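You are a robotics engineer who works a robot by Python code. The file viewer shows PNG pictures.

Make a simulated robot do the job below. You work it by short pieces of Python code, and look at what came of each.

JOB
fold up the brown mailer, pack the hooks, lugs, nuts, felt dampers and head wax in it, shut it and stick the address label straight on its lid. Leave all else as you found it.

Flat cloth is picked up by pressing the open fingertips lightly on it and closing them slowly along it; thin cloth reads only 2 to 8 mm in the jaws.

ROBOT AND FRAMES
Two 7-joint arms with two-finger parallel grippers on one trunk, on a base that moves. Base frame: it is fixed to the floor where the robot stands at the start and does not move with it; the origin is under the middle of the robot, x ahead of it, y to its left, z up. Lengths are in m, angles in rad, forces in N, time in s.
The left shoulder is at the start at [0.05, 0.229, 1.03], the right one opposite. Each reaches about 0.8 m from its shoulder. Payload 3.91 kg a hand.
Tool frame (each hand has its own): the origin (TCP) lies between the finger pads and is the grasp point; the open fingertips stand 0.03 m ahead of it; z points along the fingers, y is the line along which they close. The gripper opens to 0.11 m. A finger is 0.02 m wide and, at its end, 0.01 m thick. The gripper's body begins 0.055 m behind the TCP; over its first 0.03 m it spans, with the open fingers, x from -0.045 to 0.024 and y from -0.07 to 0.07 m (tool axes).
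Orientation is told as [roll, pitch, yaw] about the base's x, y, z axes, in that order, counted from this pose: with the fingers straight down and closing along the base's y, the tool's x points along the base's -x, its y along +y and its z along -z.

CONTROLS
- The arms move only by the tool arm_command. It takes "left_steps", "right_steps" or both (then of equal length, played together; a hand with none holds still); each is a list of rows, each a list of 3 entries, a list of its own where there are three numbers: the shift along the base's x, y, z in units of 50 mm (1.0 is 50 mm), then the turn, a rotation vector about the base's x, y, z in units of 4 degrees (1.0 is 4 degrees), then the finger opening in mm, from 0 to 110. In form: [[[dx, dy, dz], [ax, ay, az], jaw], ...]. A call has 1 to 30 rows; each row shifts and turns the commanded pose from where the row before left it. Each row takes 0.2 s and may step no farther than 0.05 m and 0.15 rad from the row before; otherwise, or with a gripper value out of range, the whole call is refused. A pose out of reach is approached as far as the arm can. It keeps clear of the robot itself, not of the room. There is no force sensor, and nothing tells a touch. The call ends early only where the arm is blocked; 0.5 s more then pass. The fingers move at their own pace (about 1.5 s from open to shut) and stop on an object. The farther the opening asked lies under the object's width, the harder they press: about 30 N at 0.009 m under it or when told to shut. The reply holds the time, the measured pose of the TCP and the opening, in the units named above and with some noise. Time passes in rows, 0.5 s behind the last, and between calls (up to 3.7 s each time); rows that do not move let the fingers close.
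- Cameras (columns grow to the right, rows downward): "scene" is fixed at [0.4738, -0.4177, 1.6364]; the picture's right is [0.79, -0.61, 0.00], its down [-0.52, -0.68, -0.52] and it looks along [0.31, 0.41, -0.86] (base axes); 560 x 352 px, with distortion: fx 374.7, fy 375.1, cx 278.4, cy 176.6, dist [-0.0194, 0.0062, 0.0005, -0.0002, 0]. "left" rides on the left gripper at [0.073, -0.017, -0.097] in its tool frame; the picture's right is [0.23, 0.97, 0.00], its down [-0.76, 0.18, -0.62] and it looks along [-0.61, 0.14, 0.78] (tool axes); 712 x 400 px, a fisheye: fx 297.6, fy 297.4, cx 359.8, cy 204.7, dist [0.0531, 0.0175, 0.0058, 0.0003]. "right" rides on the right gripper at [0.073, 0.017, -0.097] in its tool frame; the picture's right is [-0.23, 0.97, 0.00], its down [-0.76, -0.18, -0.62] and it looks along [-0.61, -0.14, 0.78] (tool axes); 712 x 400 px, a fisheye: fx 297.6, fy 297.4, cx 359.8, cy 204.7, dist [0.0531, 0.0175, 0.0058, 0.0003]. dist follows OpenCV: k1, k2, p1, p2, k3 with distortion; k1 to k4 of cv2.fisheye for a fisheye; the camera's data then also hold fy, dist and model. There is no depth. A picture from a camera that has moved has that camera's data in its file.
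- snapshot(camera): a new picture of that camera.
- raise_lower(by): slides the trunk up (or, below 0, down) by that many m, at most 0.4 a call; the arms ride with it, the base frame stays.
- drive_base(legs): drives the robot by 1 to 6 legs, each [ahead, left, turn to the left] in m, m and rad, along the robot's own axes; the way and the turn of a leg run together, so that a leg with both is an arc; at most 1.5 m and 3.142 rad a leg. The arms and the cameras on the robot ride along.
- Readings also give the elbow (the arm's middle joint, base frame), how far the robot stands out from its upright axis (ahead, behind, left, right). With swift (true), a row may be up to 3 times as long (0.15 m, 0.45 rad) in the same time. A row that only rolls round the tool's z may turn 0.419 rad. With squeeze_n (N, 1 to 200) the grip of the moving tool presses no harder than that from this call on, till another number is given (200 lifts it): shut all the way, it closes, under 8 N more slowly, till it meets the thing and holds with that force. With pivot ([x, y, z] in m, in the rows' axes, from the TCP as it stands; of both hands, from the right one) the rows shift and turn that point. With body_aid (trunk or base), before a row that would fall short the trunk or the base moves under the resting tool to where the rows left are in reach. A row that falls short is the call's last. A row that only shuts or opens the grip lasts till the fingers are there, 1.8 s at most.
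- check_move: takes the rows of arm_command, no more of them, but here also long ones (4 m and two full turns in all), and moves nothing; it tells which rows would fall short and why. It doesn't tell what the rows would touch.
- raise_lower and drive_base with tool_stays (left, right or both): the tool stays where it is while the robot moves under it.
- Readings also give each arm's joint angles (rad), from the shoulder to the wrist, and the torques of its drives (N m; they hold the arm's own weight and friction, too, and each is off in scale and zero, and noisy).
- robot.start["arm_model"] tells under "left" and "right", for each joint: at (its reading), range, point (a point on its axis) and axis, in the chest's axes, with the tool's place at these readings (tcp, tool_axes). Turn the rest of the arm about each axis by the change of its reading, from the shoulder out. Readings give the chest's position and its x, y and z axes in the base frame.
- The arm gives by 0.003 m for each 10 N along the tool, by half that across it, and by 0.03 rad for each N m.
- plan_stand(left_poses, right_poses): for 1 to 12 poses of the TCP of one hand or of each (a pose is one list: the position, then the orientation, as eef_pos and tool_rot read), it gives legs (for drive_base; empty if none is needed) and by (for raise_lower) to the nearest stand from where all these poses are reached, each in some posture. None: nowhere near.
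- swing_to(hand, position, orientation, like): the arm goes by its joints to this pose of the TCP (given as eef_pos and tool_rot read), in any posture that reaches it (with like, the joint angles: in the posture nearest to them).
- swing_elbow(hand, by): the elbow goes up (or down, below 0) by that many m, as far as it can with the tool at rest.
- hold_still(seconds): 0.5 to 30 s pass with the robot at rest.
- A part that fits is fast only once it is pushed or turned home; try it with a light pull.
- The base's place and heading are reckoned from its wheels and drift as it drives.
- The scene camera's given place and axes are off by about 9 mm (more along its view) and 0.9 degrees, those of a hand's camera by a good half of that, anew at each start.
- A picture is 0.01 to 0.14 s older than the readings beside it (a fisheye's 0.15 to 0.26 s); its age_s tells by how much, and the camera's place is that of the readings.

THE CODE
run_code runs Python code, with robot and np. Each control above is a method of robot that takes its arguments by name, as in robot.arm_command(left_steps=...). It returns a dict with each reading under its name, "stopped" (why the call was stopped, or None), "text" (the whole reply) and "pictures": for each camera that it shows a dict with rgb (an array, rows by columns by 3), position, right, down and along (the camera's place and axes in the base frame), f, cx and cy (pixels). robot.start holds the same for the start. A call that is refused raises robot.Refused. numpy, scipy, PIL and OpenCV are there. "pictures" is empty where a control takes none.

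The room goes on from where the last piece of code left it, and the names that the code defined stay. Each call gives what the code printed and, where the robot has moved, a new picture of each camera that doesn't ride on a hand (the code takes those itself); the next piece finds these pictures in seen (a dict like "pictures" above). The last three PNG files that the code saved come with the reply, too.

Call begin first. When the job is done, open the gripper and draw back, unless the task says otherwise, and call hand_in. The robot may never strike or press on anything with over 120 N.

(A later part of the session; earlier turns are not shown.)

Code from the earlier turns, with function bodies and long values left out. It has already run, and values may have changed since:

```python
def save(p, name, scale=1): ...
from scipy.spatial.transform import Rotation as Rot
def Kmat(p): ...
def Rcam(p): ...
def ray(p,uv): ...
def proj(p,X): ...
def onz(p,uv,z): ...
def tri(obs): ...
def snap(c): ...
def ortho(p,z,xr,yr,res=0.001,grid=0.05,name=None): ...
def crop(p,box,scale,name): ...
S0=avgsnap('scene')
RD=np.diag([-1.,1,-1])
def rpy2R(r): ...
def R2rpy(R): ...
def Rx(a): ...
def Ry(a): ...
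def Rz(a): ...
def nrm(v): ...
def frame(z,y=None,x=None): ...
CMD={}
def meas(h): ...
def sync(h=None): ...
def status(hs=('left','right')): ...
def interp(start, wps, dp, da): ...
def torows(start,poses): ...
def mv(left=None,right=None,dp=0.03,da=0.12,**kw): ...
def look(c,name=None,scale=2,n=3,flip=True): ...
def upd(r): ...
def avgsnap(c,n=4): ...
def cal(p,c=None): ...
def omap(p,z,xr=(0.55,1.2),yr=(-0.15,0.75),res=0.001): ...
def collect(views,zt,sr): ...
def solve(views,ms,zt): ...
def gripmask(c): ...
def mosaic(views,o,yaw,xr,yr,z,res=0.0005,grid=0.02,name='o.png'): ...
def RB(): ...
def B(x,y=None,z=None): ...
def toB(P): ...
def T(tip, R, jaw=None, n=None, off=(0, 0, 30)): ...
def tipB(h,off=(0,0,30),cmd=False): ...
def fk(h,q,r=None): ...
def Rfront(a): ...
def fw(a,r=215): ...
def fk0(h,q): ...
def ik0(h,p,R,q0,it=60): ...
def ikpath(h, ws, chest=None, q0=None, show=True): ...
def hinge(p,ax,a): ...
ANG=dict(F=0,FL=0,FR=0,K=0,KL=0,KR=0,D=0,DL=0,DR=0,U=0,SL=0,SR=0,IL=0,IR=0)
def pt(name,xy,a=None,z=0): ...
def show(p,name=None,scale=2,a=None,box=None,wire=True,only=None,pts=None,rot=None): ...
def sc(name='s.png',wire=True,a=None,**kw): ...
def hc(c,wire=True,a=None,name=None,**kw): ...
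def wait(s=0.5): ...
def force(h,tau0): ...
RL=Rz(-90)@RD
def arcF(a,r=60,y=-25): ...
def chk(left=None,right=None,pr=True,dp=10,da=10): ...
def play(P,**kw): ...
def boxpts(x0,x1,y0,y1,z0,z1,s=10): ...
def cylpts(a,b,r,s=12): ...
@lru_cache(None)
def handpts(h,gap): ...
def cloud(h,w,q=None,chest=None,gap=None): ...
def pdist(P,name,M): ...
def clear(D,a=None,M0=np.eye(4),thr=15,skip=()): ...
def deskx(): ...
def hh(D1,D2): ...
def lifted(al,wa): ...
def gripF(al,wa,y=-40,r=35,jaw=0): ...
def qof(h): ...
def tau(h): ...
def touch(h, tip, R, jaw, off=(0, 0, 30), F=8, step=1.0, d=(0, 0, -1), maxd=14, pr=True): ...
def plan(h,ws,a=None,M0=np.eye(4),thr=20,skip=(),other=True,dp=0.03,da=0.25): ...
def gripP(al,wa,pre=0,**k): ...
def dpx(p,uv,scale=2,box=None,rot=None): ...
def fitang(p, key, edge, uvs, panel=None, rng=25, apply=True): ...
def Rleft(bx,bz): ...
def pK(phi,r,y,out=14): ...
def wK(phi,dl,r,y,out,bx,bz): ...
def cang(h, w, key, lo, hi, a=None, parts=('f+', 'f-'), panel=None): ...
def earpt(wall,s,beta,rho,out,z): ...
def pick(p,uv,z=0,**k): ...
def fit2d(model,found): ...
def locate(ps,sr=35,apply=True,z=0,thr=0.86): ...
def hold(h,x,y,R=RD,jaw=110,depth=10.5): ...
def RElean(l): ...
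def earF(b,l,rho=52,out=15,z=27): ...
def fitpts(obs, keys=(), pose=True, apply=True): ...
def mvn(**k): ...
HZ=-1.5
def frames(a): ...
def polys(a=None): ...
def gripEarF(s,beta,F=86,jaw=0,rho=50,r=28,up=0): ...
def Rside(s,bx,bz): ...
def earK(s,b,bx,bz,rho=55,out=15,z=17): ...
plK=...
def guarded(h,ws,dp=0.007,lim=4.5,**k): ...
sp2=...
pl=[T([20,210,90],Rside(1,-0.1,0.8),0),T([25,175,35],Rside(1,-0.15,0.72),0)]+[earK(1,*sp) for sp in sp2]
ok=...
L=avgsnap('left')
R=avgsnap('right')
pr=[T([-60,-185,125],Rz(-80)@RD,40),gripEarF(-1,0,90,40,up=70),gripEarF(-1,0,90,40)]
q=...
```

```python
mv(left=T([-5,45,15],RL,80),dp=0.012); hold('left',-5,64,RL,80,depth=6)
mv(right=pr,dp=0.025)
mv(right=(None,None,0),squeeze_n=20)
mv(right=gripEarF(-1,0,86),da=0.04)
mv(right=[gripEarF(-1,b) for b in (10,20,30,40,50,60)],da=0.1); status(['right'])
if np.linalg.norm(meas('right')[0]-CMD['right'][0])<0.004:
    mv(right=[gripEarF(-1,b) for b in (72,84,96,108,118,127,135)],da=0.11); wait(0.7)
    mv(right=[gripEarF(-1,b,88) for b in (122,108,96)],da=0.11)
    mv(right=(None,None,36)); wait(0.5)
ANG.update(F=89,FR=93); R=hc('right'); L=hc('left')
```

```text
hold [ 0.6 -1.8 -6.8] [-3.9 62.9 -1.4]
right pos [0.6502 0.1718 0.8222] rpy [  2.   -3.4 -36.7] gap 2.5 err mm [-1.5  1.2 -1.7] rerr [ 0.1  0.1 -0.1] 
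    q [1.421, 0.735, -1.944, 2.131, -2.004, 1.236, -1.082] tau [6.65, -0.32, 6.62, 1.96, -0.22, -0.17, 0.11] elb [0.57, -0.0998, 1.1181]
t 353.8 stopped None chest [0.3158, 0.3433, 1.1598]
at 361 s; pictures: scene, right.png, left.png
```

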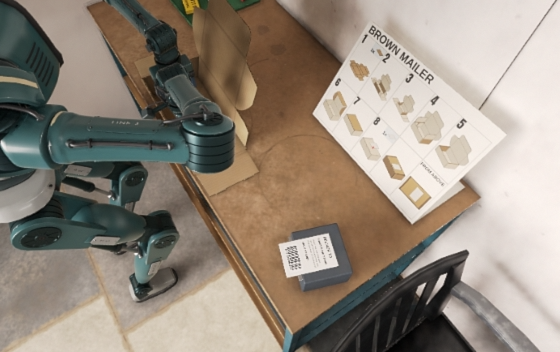

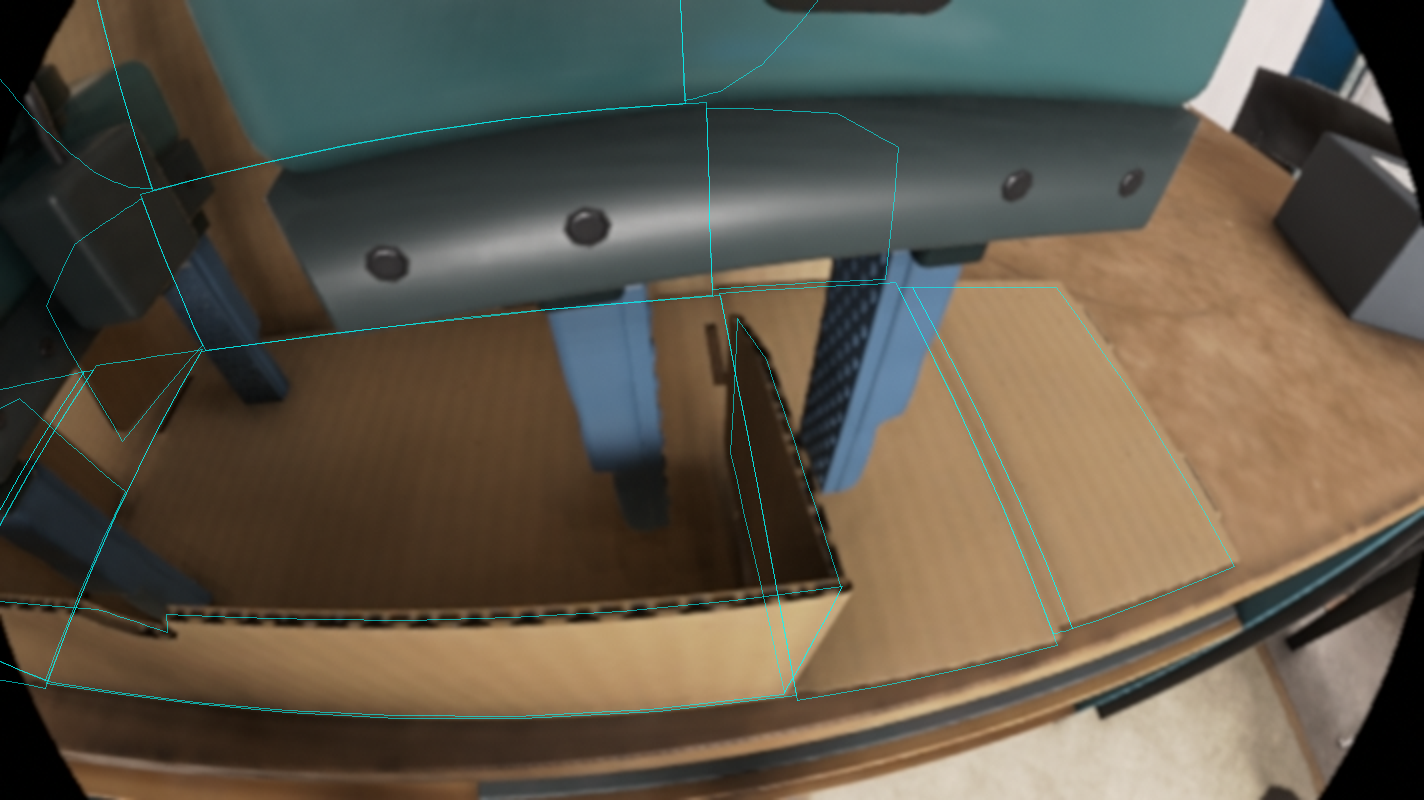

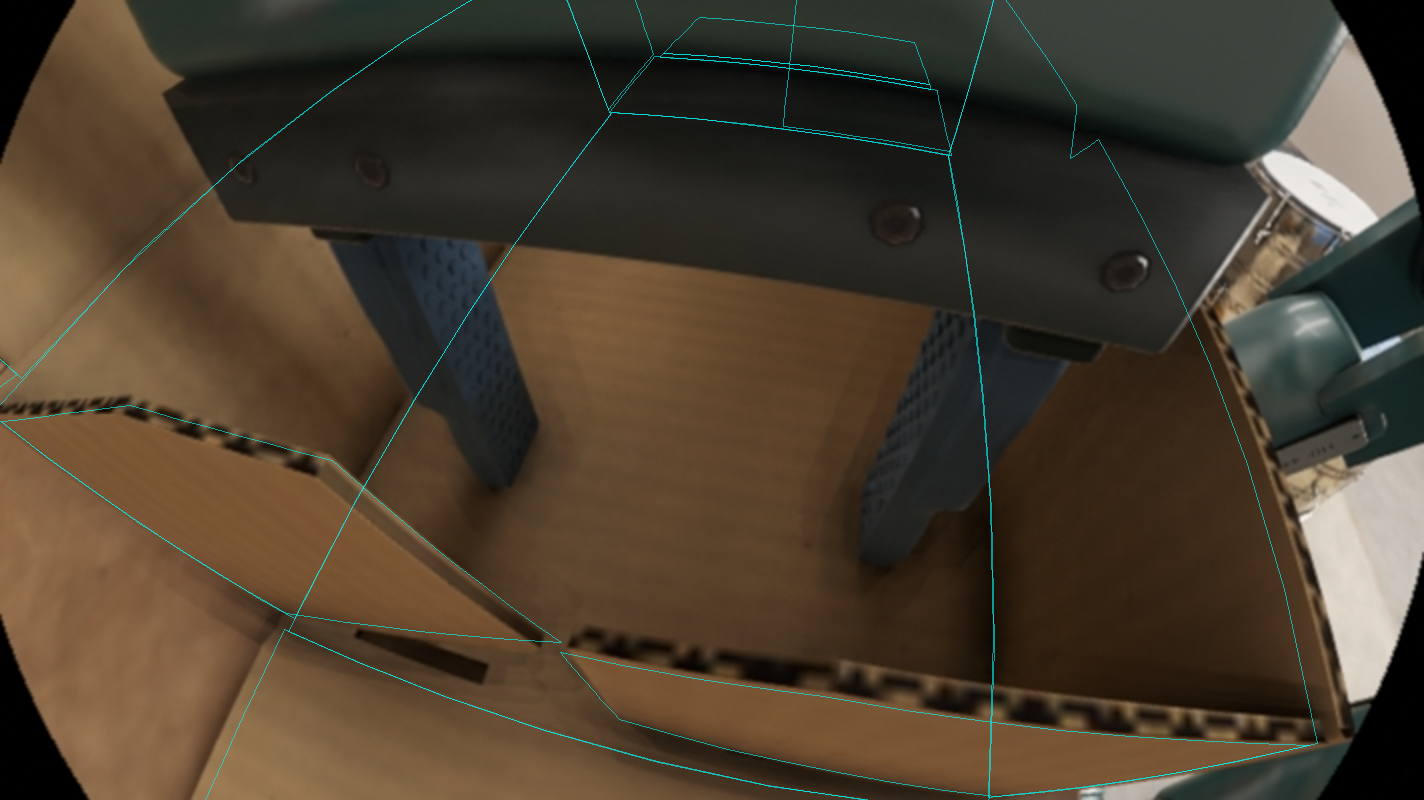

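```python
ANG.update(F=88,FR=92,FL=93)
mv(right=gripEarF(-1,94,88,36,up=75),dp=0.02)
specK=[(-14,0.15,0.68,58,17,16),(0,0.18,0.68,58,15,16),(20,0.12,0.68,58,14,17),(40,0.02,0.68,56,14,18),(60,-0.08,0.7,54,14,19),(80,-0.15,0.72,50,12,20),(100,-0.2,0.74,47,11,21),(120,-0.26,0.76,47,14,22),(132,-0.28,0.76,48,14,23),(140,-0.28,0.76,49,15,24)]
pr=[T([-20,-220,140],Rz(-60)@RD,0),T([-10,-290,130],Rx(25)@Rz(-150)@RD,0),T([10,-290,120],Rx(42)@Rz(-220)@RD,0),T([50,-280,110],Rside(-1,0,0.7),0),T([125,-260,80],Rside(-1,0.12,0.68),0),T([125,-215,40],Rside(-1,0.15,0.68),0)]
prK=[earK(-1,*sp) for sp in specK]
plan('right',pr+prK[:1],thr=8)
q=ikpath('right',pr,q0=qof('right'))[-1][0]
for sp,w in zip(specK,prK):
    q,e,mg,P=ikpath('right',[w],q0=q,show=False)[0]; D=cloud('right',w,q); ca=cang('right',w,'KR',-30,170)
    print(sp[0],ca,round(e,4),round(mg,2),clear(D,dict(ANG,KR=sp[0]),thr=10,skip=(('f+','KR'),('f-','KR'))),hh(D,cloud('left',CMD['left'],qof('left'))))
chk(right=pr+prK)
```

```text
every row is in reach
r [ 1.55  1.04 -1.7   2.19 -1.67  1.46 -0.9 ] err 0.0000 mg 0.33 elb [-149. -489.  396.] wr [ -20. -220.  360.]
r [ 1.23  1.43 -1.45  2.01 -1.32  1.16 -0.01] err 0.0000 mg 0.50 elb [-260. -540.  384.] wr [ -10. -383.  329.]
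r [ 1.05  1.41 -1.37  1.79 -0.96  1.07  0.82] err 0.0000 mg 0.73 elb [-259. -539.  372.] wr [  10. -437.  283.]
r [ 1.04  1.27 -1.35  1.6  -0.9   1.11  1.63] err 0.0000 mg 0.90 elb [-224. -525.  351.] wr [  50. -437.  264.]
r [ 1.13  0.89 -1.4   1.07 -0.88  1.34  1.39] err 0.0000 mg 0.66 elb [-133. -461.  316.] wr [ 151. -419.  230.]
r [ 1.07  0.78 -1.41  1.02 -0.91  1.28  1.37] err 0.0000 mg 0.73 elb [-117. -434.  294.] wr [ 158. -373.  190.]
-14 -5.5 0.0 0.83 {} (198, 'f+', 'body')
0 5.5 0.0 0.8 {} (200, 'f-', 'body')
20 22.0 0.0 0.92 {} (199, 'f-', 'body')
40 40.0 0.0 1.0 {} (192, 'f+', 'body')
60 59.0 0.0 0.82 {} (178, 'f+', 'body')
80 80.0 0.0 0.71 {} (159, 'f+', 'body')
100 100.0 0.0 0.45 {} (142, 'f+', 'body')
120 115.5 0.0 0.53 {} (119, 'body', 'body')
132 130.0 0.0 0.54 {'body:FR': 9} (107, 'body', 'body')
140 137.5 0.0 0.53 {'body:FR': 5} (101, 'body', 'body')
every row is in reach
at 362 s; pictures: scene
```

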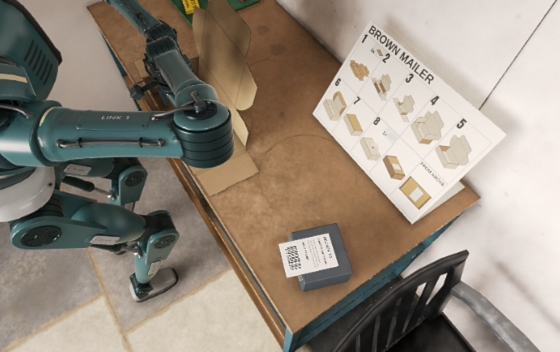

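```python
mv(left=T([-5,64,15],RL,80),dp=0.012); hold('left',-5,5,RL,95,depth=8)
mv(right=pr+prK[:1],dp=0.03)
ok=guarded('right',prK[1:]); wait(0.5)
if ok:
    mv(right=[prK[7],prK[6],prK[5],T([20,-200,60],Rside(-1,-0.15,0.75),0),T([10,-190,115],Rside(-1,-0.1,0.9),110)],dp=0.015); wait()
ANG['KR']=92; R=hc('right'); L=hc('left'); S=sc()
```

```text
hold [  2.9  -3.9 -14.3] [-2.3  3.7  0.1]
lag 2.3; lag 1.8; lag 2.2; lag 2.5; lag 2.8; lag 3.7; lag 2.5; lag 3.8; lag 3.2;
at 391 s; pictures: scene, right.png, left.png, s.png
```

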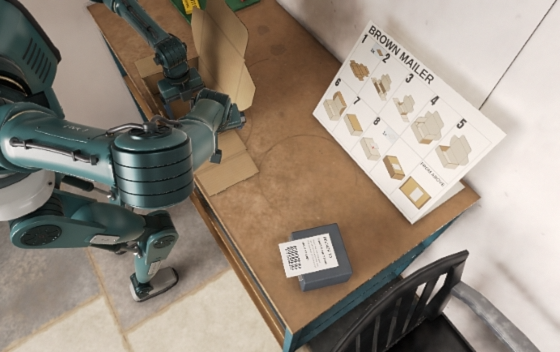

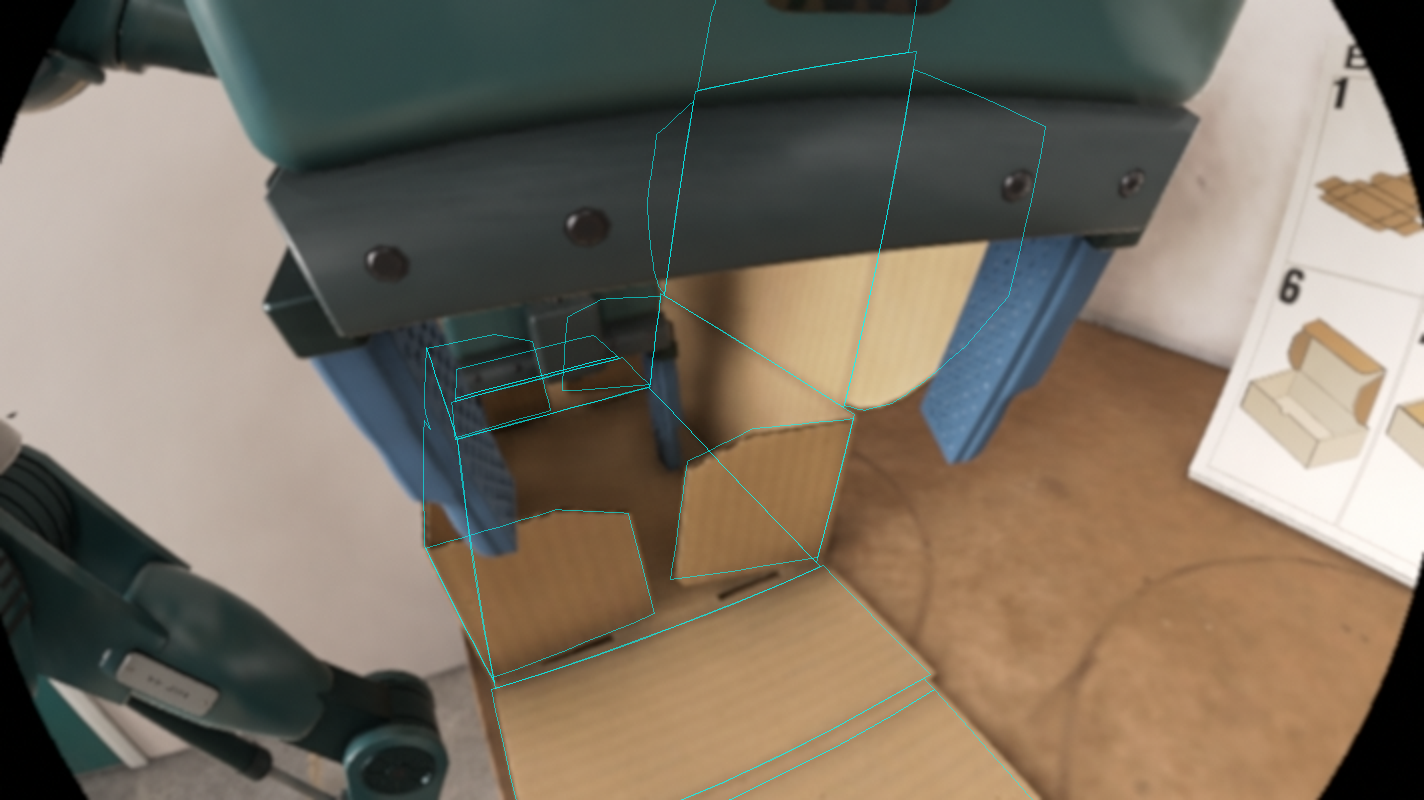

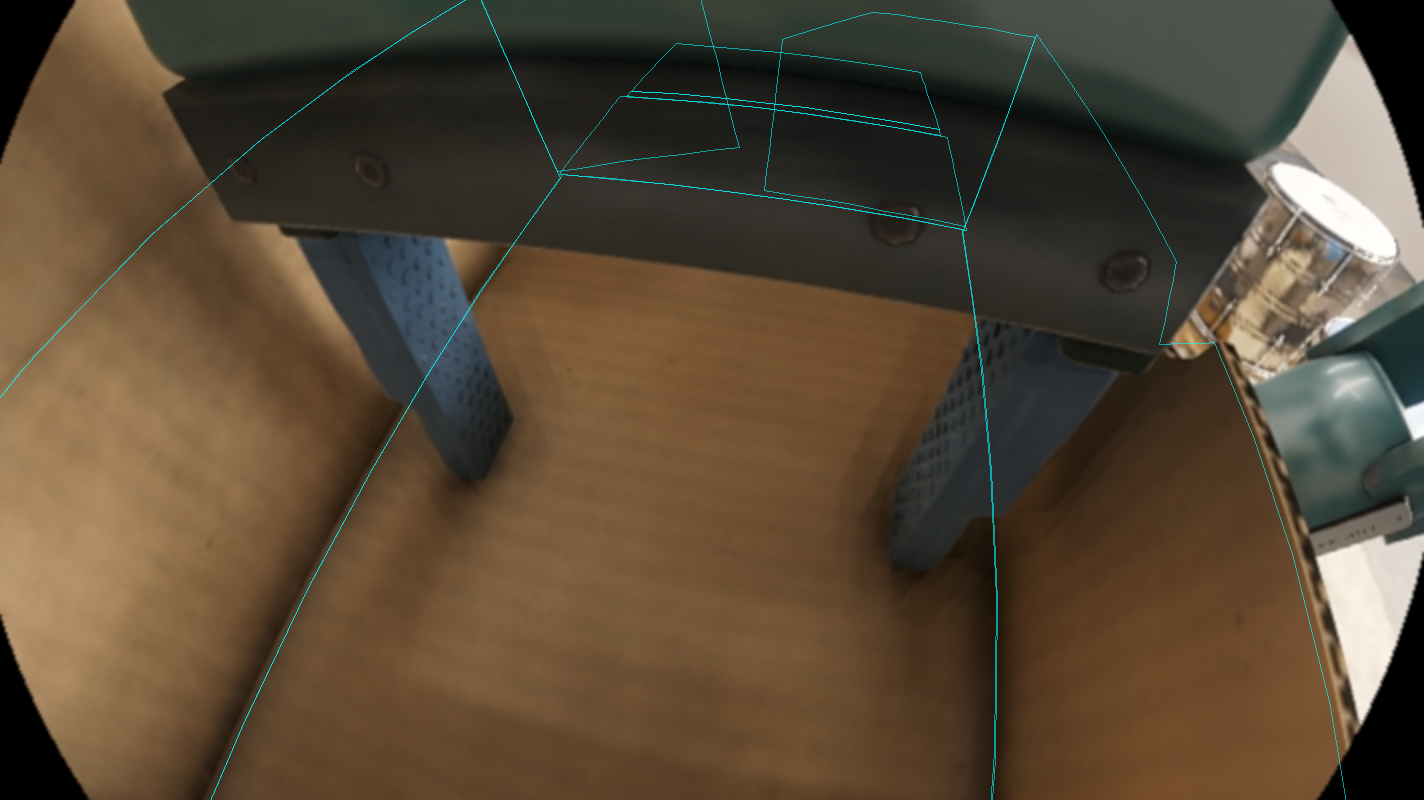

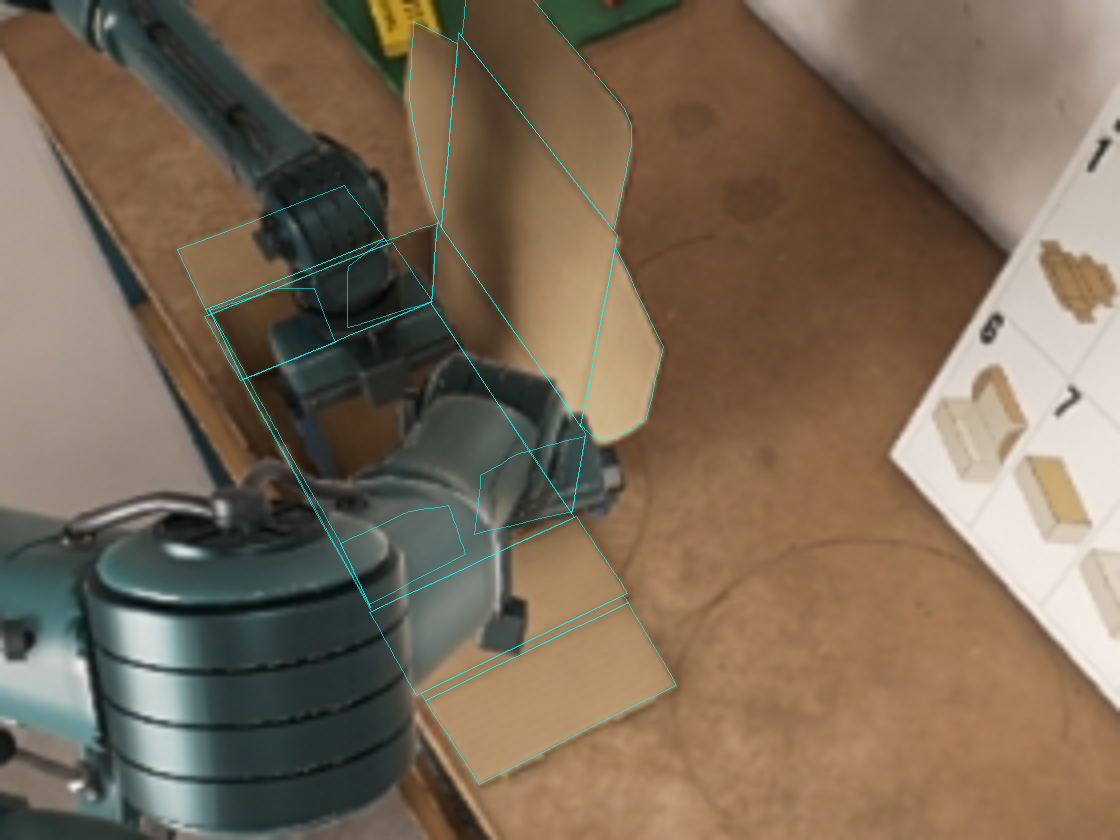

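```python
ANG.update(K=76,D=-2,KL=97,KR=92)
pr=[T([10,-290,130],Rx(42)@Rz(-240)@RD,0),T([-10,-290,130],Rx(25)@Rz(-150)@RD,0),T([-20,-260,140],Rz(-60)@RD,60),T([-20,-190,130],RD,110)]
if plan('right',pr,thr=10): mv(right=pr,dp=0.04,da=0.14)
mv(left=T([-5,5,20],RL,95),dp=0.012); mv(left=[T([-5,5,120],RL,95),T([-15,80,125],Rz(-30)@RD,60)],dp=0.03)
def gripEarK(s,beta,K,jaw=0,rho=56,r=1.5,up=0,lean=6):
    n='KL' if s>0 else 'KR'; a=dict(ANG,K=K); a[n]=beta; M=frames(a)[n]
    tip=(M@np.array([78.5+r+up,s*(120.7+rho),HZ,1]))[:3]
    Rr=frame(-M[:3,0],x=s*M[:3,1]); Rr=Rr@Rot.from_euler('y',-lean,degrees=True).as_matrix()
    return T(tip,Rr,jaw)
w=gripEarK(1,97,76); print(RB().T@w[1], tipB('left'), toB(w[0]))
mv(left=T([0,115,125],Ry(5)@RD,50)); wait()
L=avgsnap('left'); R=avgsnap('right'); locate([L,R],8); show(L,'left.png'); show(R,'right.png')
```

```text
every row is in reach
[[-0.9831 -0.1182 -0.1399]
 [-0.1212  0.9925  0.0127]
 [ 0.1374  0.0295 -0.9901]] [-13.7952  79.9694 126.9008] [ 29.1292 113.4932  43.1045]
right [-41.5 117.5] [0.  0.5] 0.89
not found
at 405 s; pictures: scene, left.png, right.png
```

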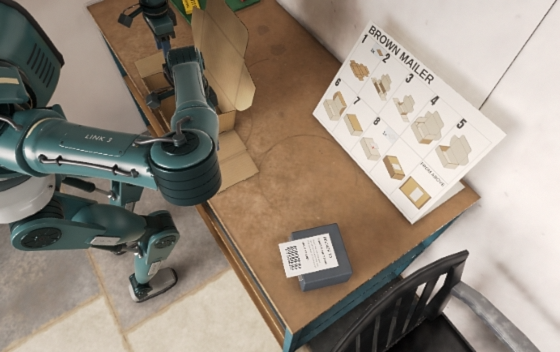

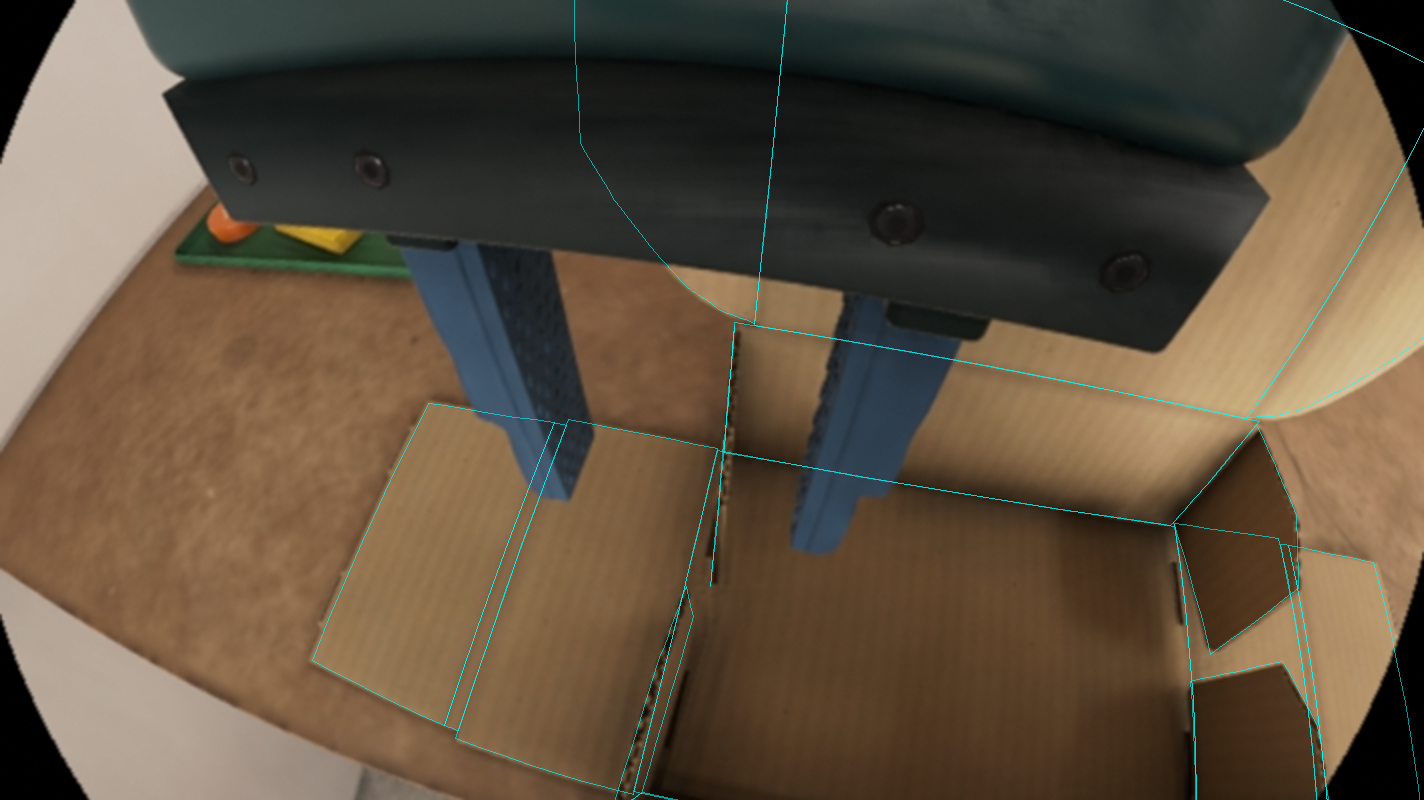

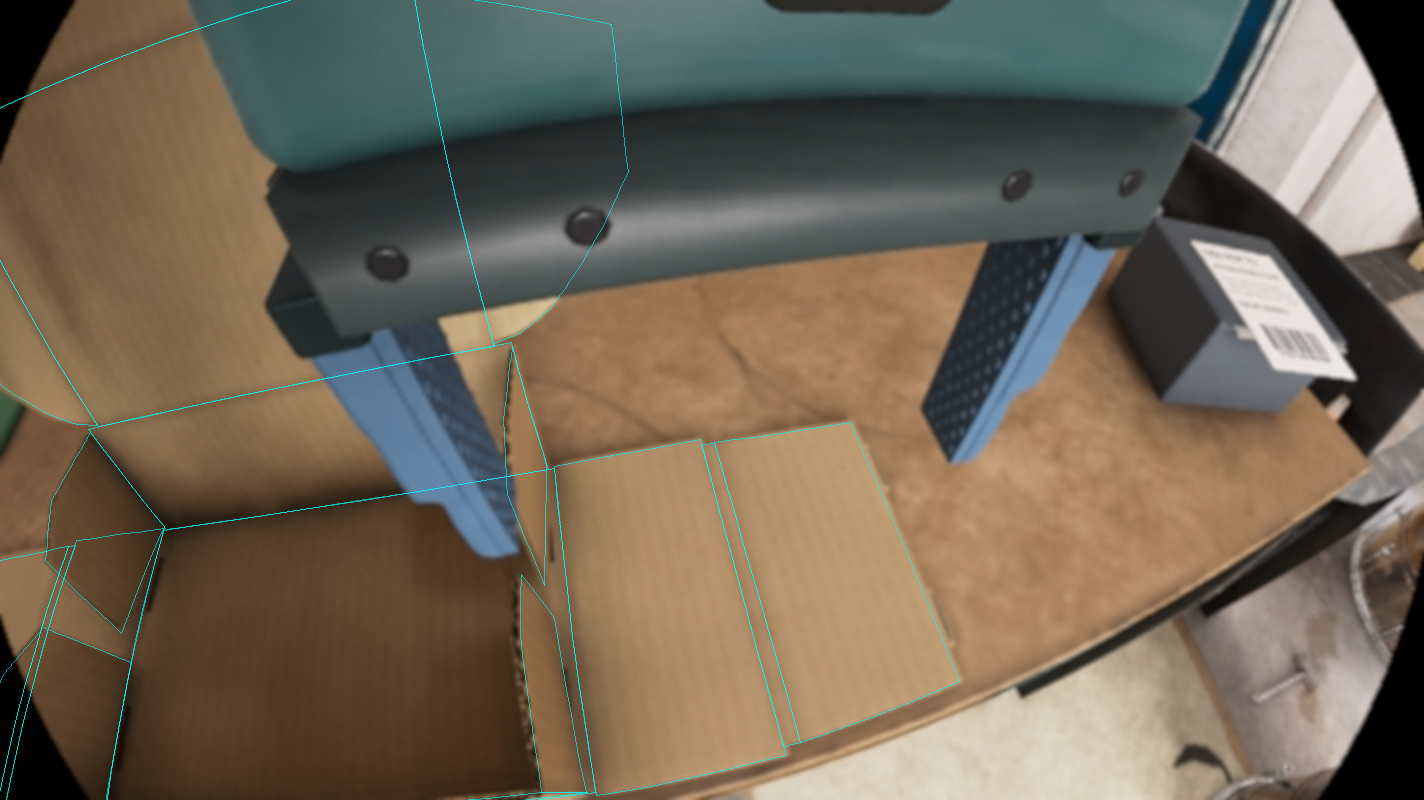

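```python
pl=[gripEarK(1,97,76,30,up=85),gripEarK(1,97,76,30)]
plan('left',pl,thr=8)
mv(left=pl,dp=0.02); mv(left=(None,None,0),squeeze_n=35)
mv(left=[gripEarK(1,93,81),gripEarK(1,90,86),gripEarK(1,89,89)],dp=0.004,da=0.04); wait()
status(['left']); ANG.update(K=88,KL=89,D=0)
R=hc('right',name='r1.png')
def rolled(w,s,deg):
    c=B(0,s*128,-3); ax=RB()@np.array([-s*1.0,0,0]); Rr=Rot.from_rotvec(ax*np.radians(deg)).as_matrix()
    return (c+Rr@(w[0]-c),Rr@w[1],w[2])
wh=gripEarK(1,89,89)
mv(right=T([-20,-330,130],Rx(30)@RD,0))
mv(left=rolled(wh,1,11),da=0.04); wait()
R=hc('right'); S=sc()
```

```text
every row is in reach
left pos [0.741  0.4301 0.7956] rpy [ 0.1 -5.1 -7.4] gap 2.4 err mm [-0.1  0.6  0.7] rerr [ 0.1 -0.1  0.1] 
    q [1.012, 0.62, -1.435, 1.838, 1.005, -1.468, 1.161] tau [11.3, 0.39, 5.41, 3.03, 0.02, -0.13, -0.01] elb [0.6215, 0.7136, 1.0127]
t 410.9 stopped None chest [0.3182, 0.3443, 1.1523]
at 415 s; pictures: scene, r1.png, right.png, s.png
```

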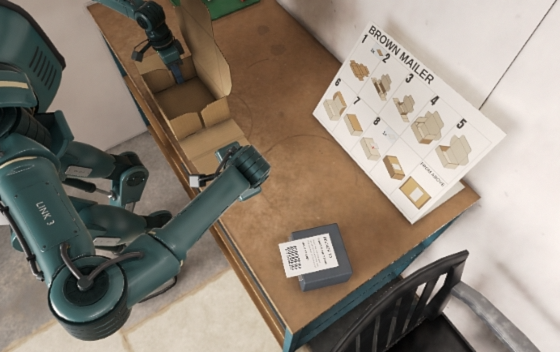

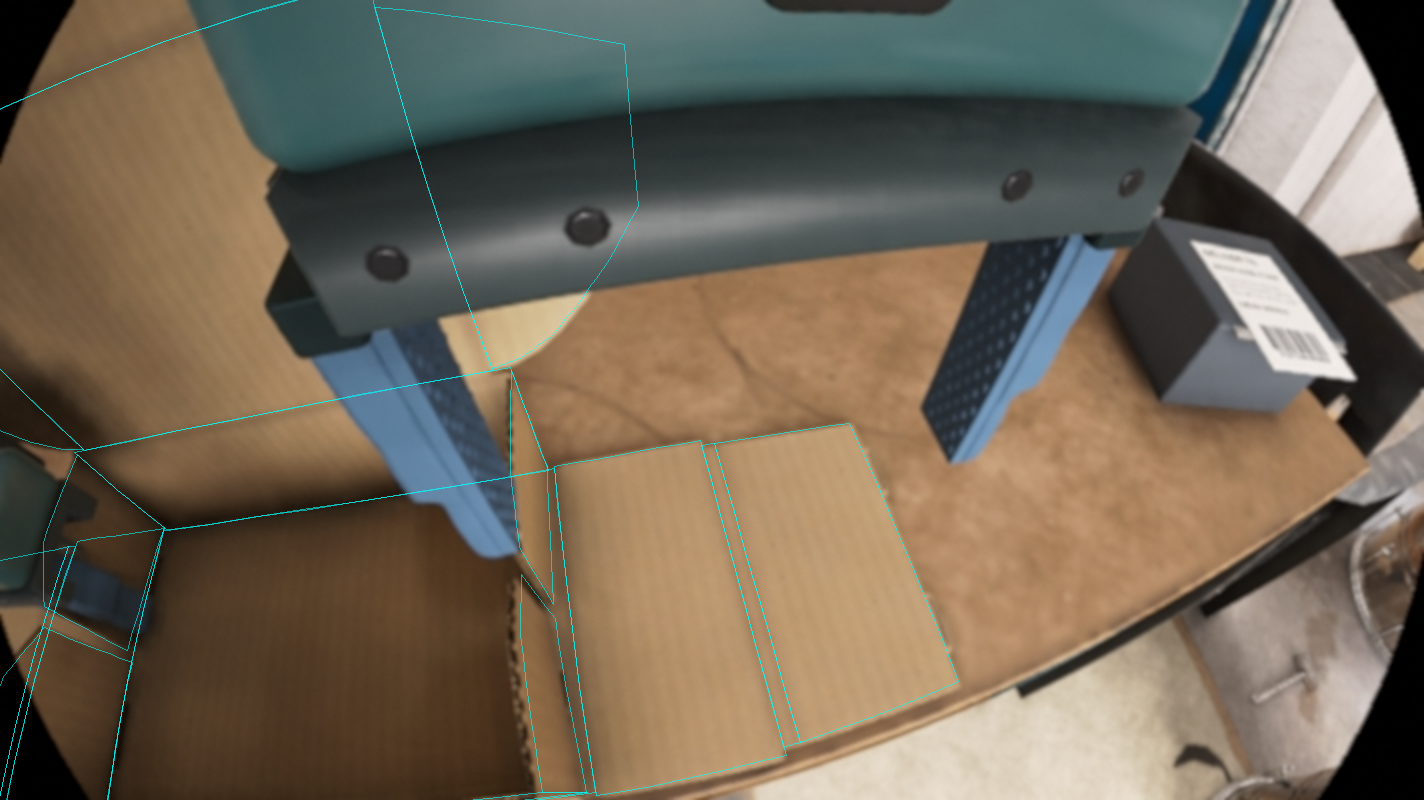

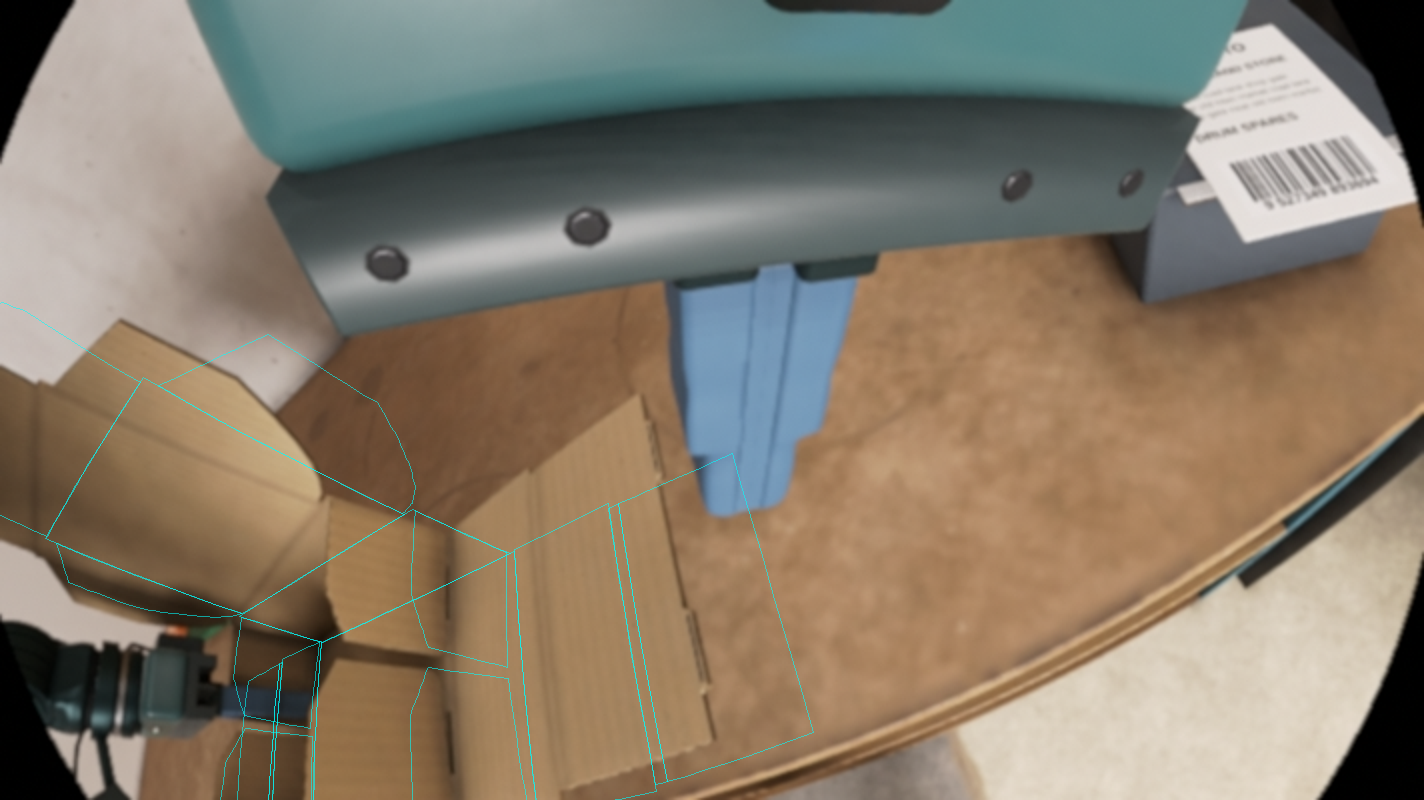

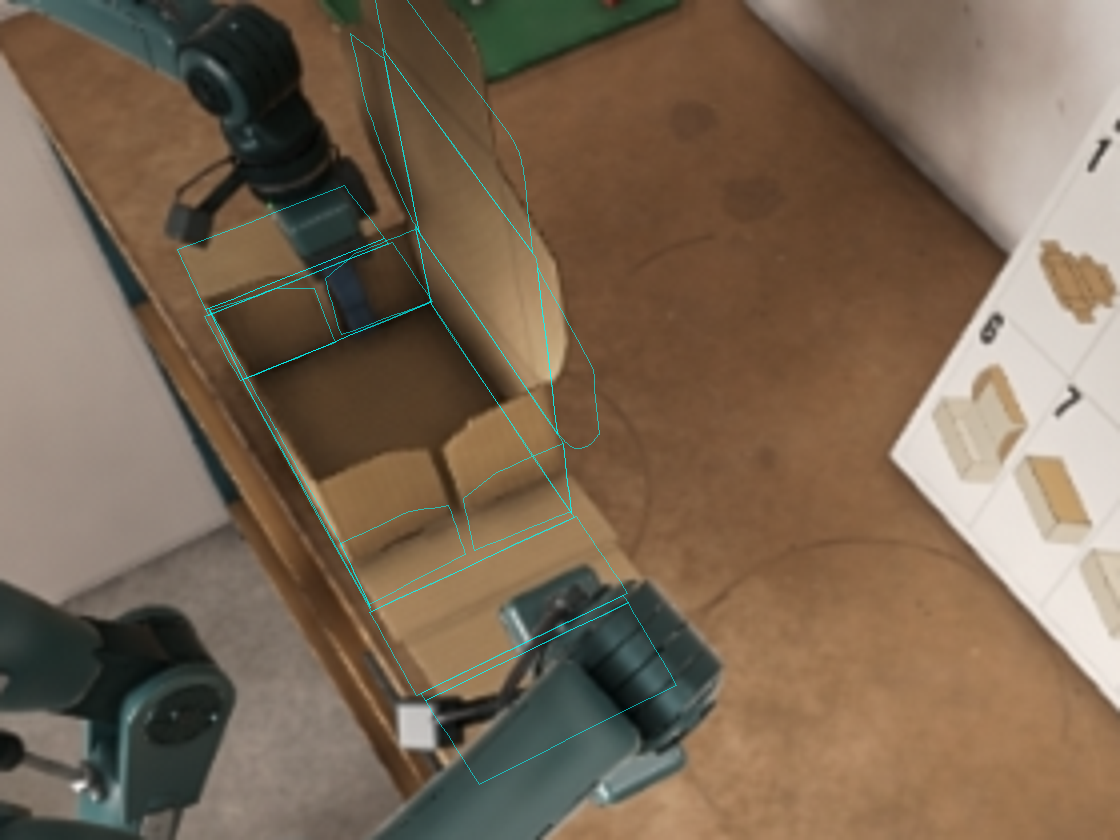

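```python
print('printer bottom corners',pick(R,[(1143,302),(1362,252)],z=-3).round())
X,e=tri([(cal(R),dpx(R,(1247,241))),(cal(S0),(696/2.5,609/2.5))]); print('label corner',toB(X).round(),X,e)
def Rr(s,lean): return Rx(-s*lean)@RD
def sidefinger(s,S_,I_,rho,lean,gap=0,x=-8,push=0):
    # the inner edge of the inner fingertip sits on the inner wall's outer face, rho from its crease
    n='L' if s>0 else 'R'; a=dict(ANG); a['S'+n]=S_; a['I'+n]=I_
    P=pt('I'+n,(x,s*(209+rho)),a,-3+push); return P
def wS(s,P,lean,gap=0,edge=10):
    R_=Rr(s,lean); return T(P,R_,gap,off=(0,-s*(gap/2+edge),30))
s=-1; q=qof('right')
specS=[(20,8,58,50),(35,22,58,50),(55,32,58,50),(75,36,58,48),(89,40,58,42),(89,55,58,35)]
pr=[T([-8,-305,60],Rr(s,50),0),T([-8,-295,16],Rr(s,50),0),T([-8,-258,16],Rr(s,50),0)]
plan('right',pr,M0=hinge([0,128,-3],[-1,0,0],10),thr=10)
ikpath('right',pr,q0=q)
prS=[]
for S_,I_,rho,lean in specS:
    w=wS(s,sidefinger(s,S_,I_,rho,lean),lean,edge=8); prS.append(w); q,e,mg,P=ikpath('right',[w],q0=q,show=False)[0]; D=cloud('right',w,q)
    print(S_,I_,toB(w[0]+0.03*w[1][:,2]).round(),round(mg,2),clear(D,dict(ANG,SR=S_,IR=I_),thr=10))
```

```text
printer bottom corners [[  39. -503.   -3.]
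 [   2. -612.   -3.]]
label corner [  -1. -511.   73.] [ 0.6486 -0.1966  0.8373] [0.0002 0.0002]
0 [ -16. -321.  106.] ik 0.001 mg 0.00 {} 
1 [ -12. -313.   83.] ik 0.000 mg 0.01 {} 
2 [  -8. -305.   60.] ik 0.011 mg 0.00 {} 
3 [  -8. -300.   38.] ik 0.023 mg 0.00 {} 
4 [  -8. -295.   16.] ik 0.035 mg 0.00 {} 
5 [  -8. -277.   16.] ik 0.023 mg 0.00 {} 
6 [  -8. -258.   16.] ik 0.012 mg 0.00 {} 
right hand would fall short: row 1, 2, 3 (row 1: joint 7 at its end (1 is at the shoulder); short by 0.004 m and 0.017 rad; another posture of the arm reaches the last pose; with body_aid the robot looks for a place from which the rows are in reach)
r [-0.03  0.87  0.07  1.66 -1.39  1.58 -3.  ] err 0.0118 mg 0.00 elb [-308. -476.  190.] wr [  -8. -474.  201.]
r [-0.02  0.79  0.03  1.58 -1.48  1.55 -3.  ] err 0.0351 mg 0.00 elb [-308. -457.  169.] wr [  -8. -463.  157.]
r [-0.01  0.8  -0.07  1.67 -1.48  1.45 -3.  ] err 0.0115 mg 0.00 elb [-307. -458.  171.] wr [  -8. -427.  157.]
20 8 [  -8. -261.   48.] 0.03 {'f+:IR': 0, 'f-:IR': 6}
35 22 [  -8. -231.   90.] 0.19 {'f+:IR': 0, 'f-:IR': 9}
55 32 [  -8. -181.  120.] 0.38 {'f+:IR': 0, 'f-:IR': 6}
75 36 [  -8. -130.  129.] 0.45 {'f+:IR': 0, 'f-:IR': 4}
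89 40 [ -8. -94. 123.] 0.42 {'f+:IR': 1, 'f-:IR': 2}
89 55 [ -8. -83. 113.] 0.42 {'f+:IR': 1, 'f-:IR': 1}
at 415 s; pictures: scene
```

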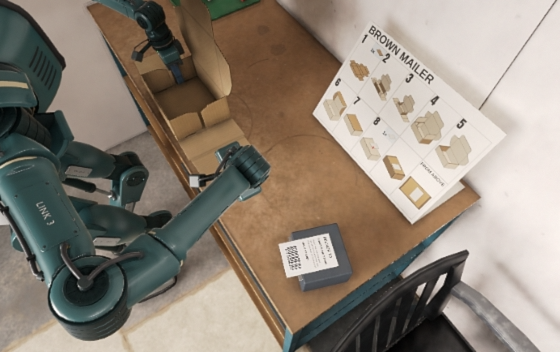

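```python
def Rr(s,lean,tw=0): return Rx(-s*lean)@Rz(s*tw)@RD
def wS(s,P,lean,gap=0,edge=10,tw=0): return T(P,Rr(s,lean,tw),gap,off=(0,-s*(gap/2+edge),30))
pr=[T([-8,-305,60],Rr(s,46,22),0),T([-8,-295,15],Rr(s,46,22),0),T([-8,-260,15],Rr(s,46,22),0)]
specS=[(22,8,58,46,20),(36,22,58,48,12),(55,32,58,48,4),(75,36,58,46,0),(89,40,58,40,0),(89,55,58,33,0)]
prS=[wS(s,sidefinger(s,S_,I_,rho,lean),lean,edge=8,tw=tw) for S_,I_,rho,lean,tw in specS]
if plan('right',pr,M0=hinge([0,128,-3],[-1,0,0],10),thr=10) and chk(right=pr+prS):
    mv(right=pr,dp=0.02)
    mv(left=wh,da=0.04); tl0=tau('left')
    mv(left=(wh[0]-[0,0,0.005],wh[1],0),dp=0.004); print(force('left',tl0)); status(['left'])
    ANG.update(SR=12,IR=8); R=hc('right',name='r1.png')
    ok=guarded('right',prS[:3],dp=0.012)
    ANG.update(SR=55,IR=32); R=hc('right'); S=sc()
```

```text
4 [  -8. -295.   15.] ik 0.000 mg 0.30 {'f-:desk': 8} 
5 [  -8. -278.   15.] ik 0.000 mg 0.34 {'f-:desk': 8} 
6 [  -8. -260.   15.] ik 0.000 mg 0.38 {'f+:IR': 8, 'f-:desk': 8} 
every row is in reach
every row is in reach
[-0.0807 -0.0047 -8.2619]
left pos [0.7422 0.429  0.794 ] rpy [-0.2 -5.9 -7.3] gap 2.4 err mm [ 1.1 -0.5  4.1] rerr [-0.3 -0.9  0.3] 
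    q [0.997, 0.621, -1.426, 1.841, 0.977, -1.459, 1.164] tau [8.56, 1.21, 3.65, 1.61, 0.02, 0.15, -0.02] elb [0.6224, 0.72, 1.0127]
t 419.5 stopped None chest [0.3178, 0.3433, 1.1554]
lag 3.0; lag 2.6; lag 2.4;
at 423 s; pictures: scene, r1.png, right.png, s.png
```

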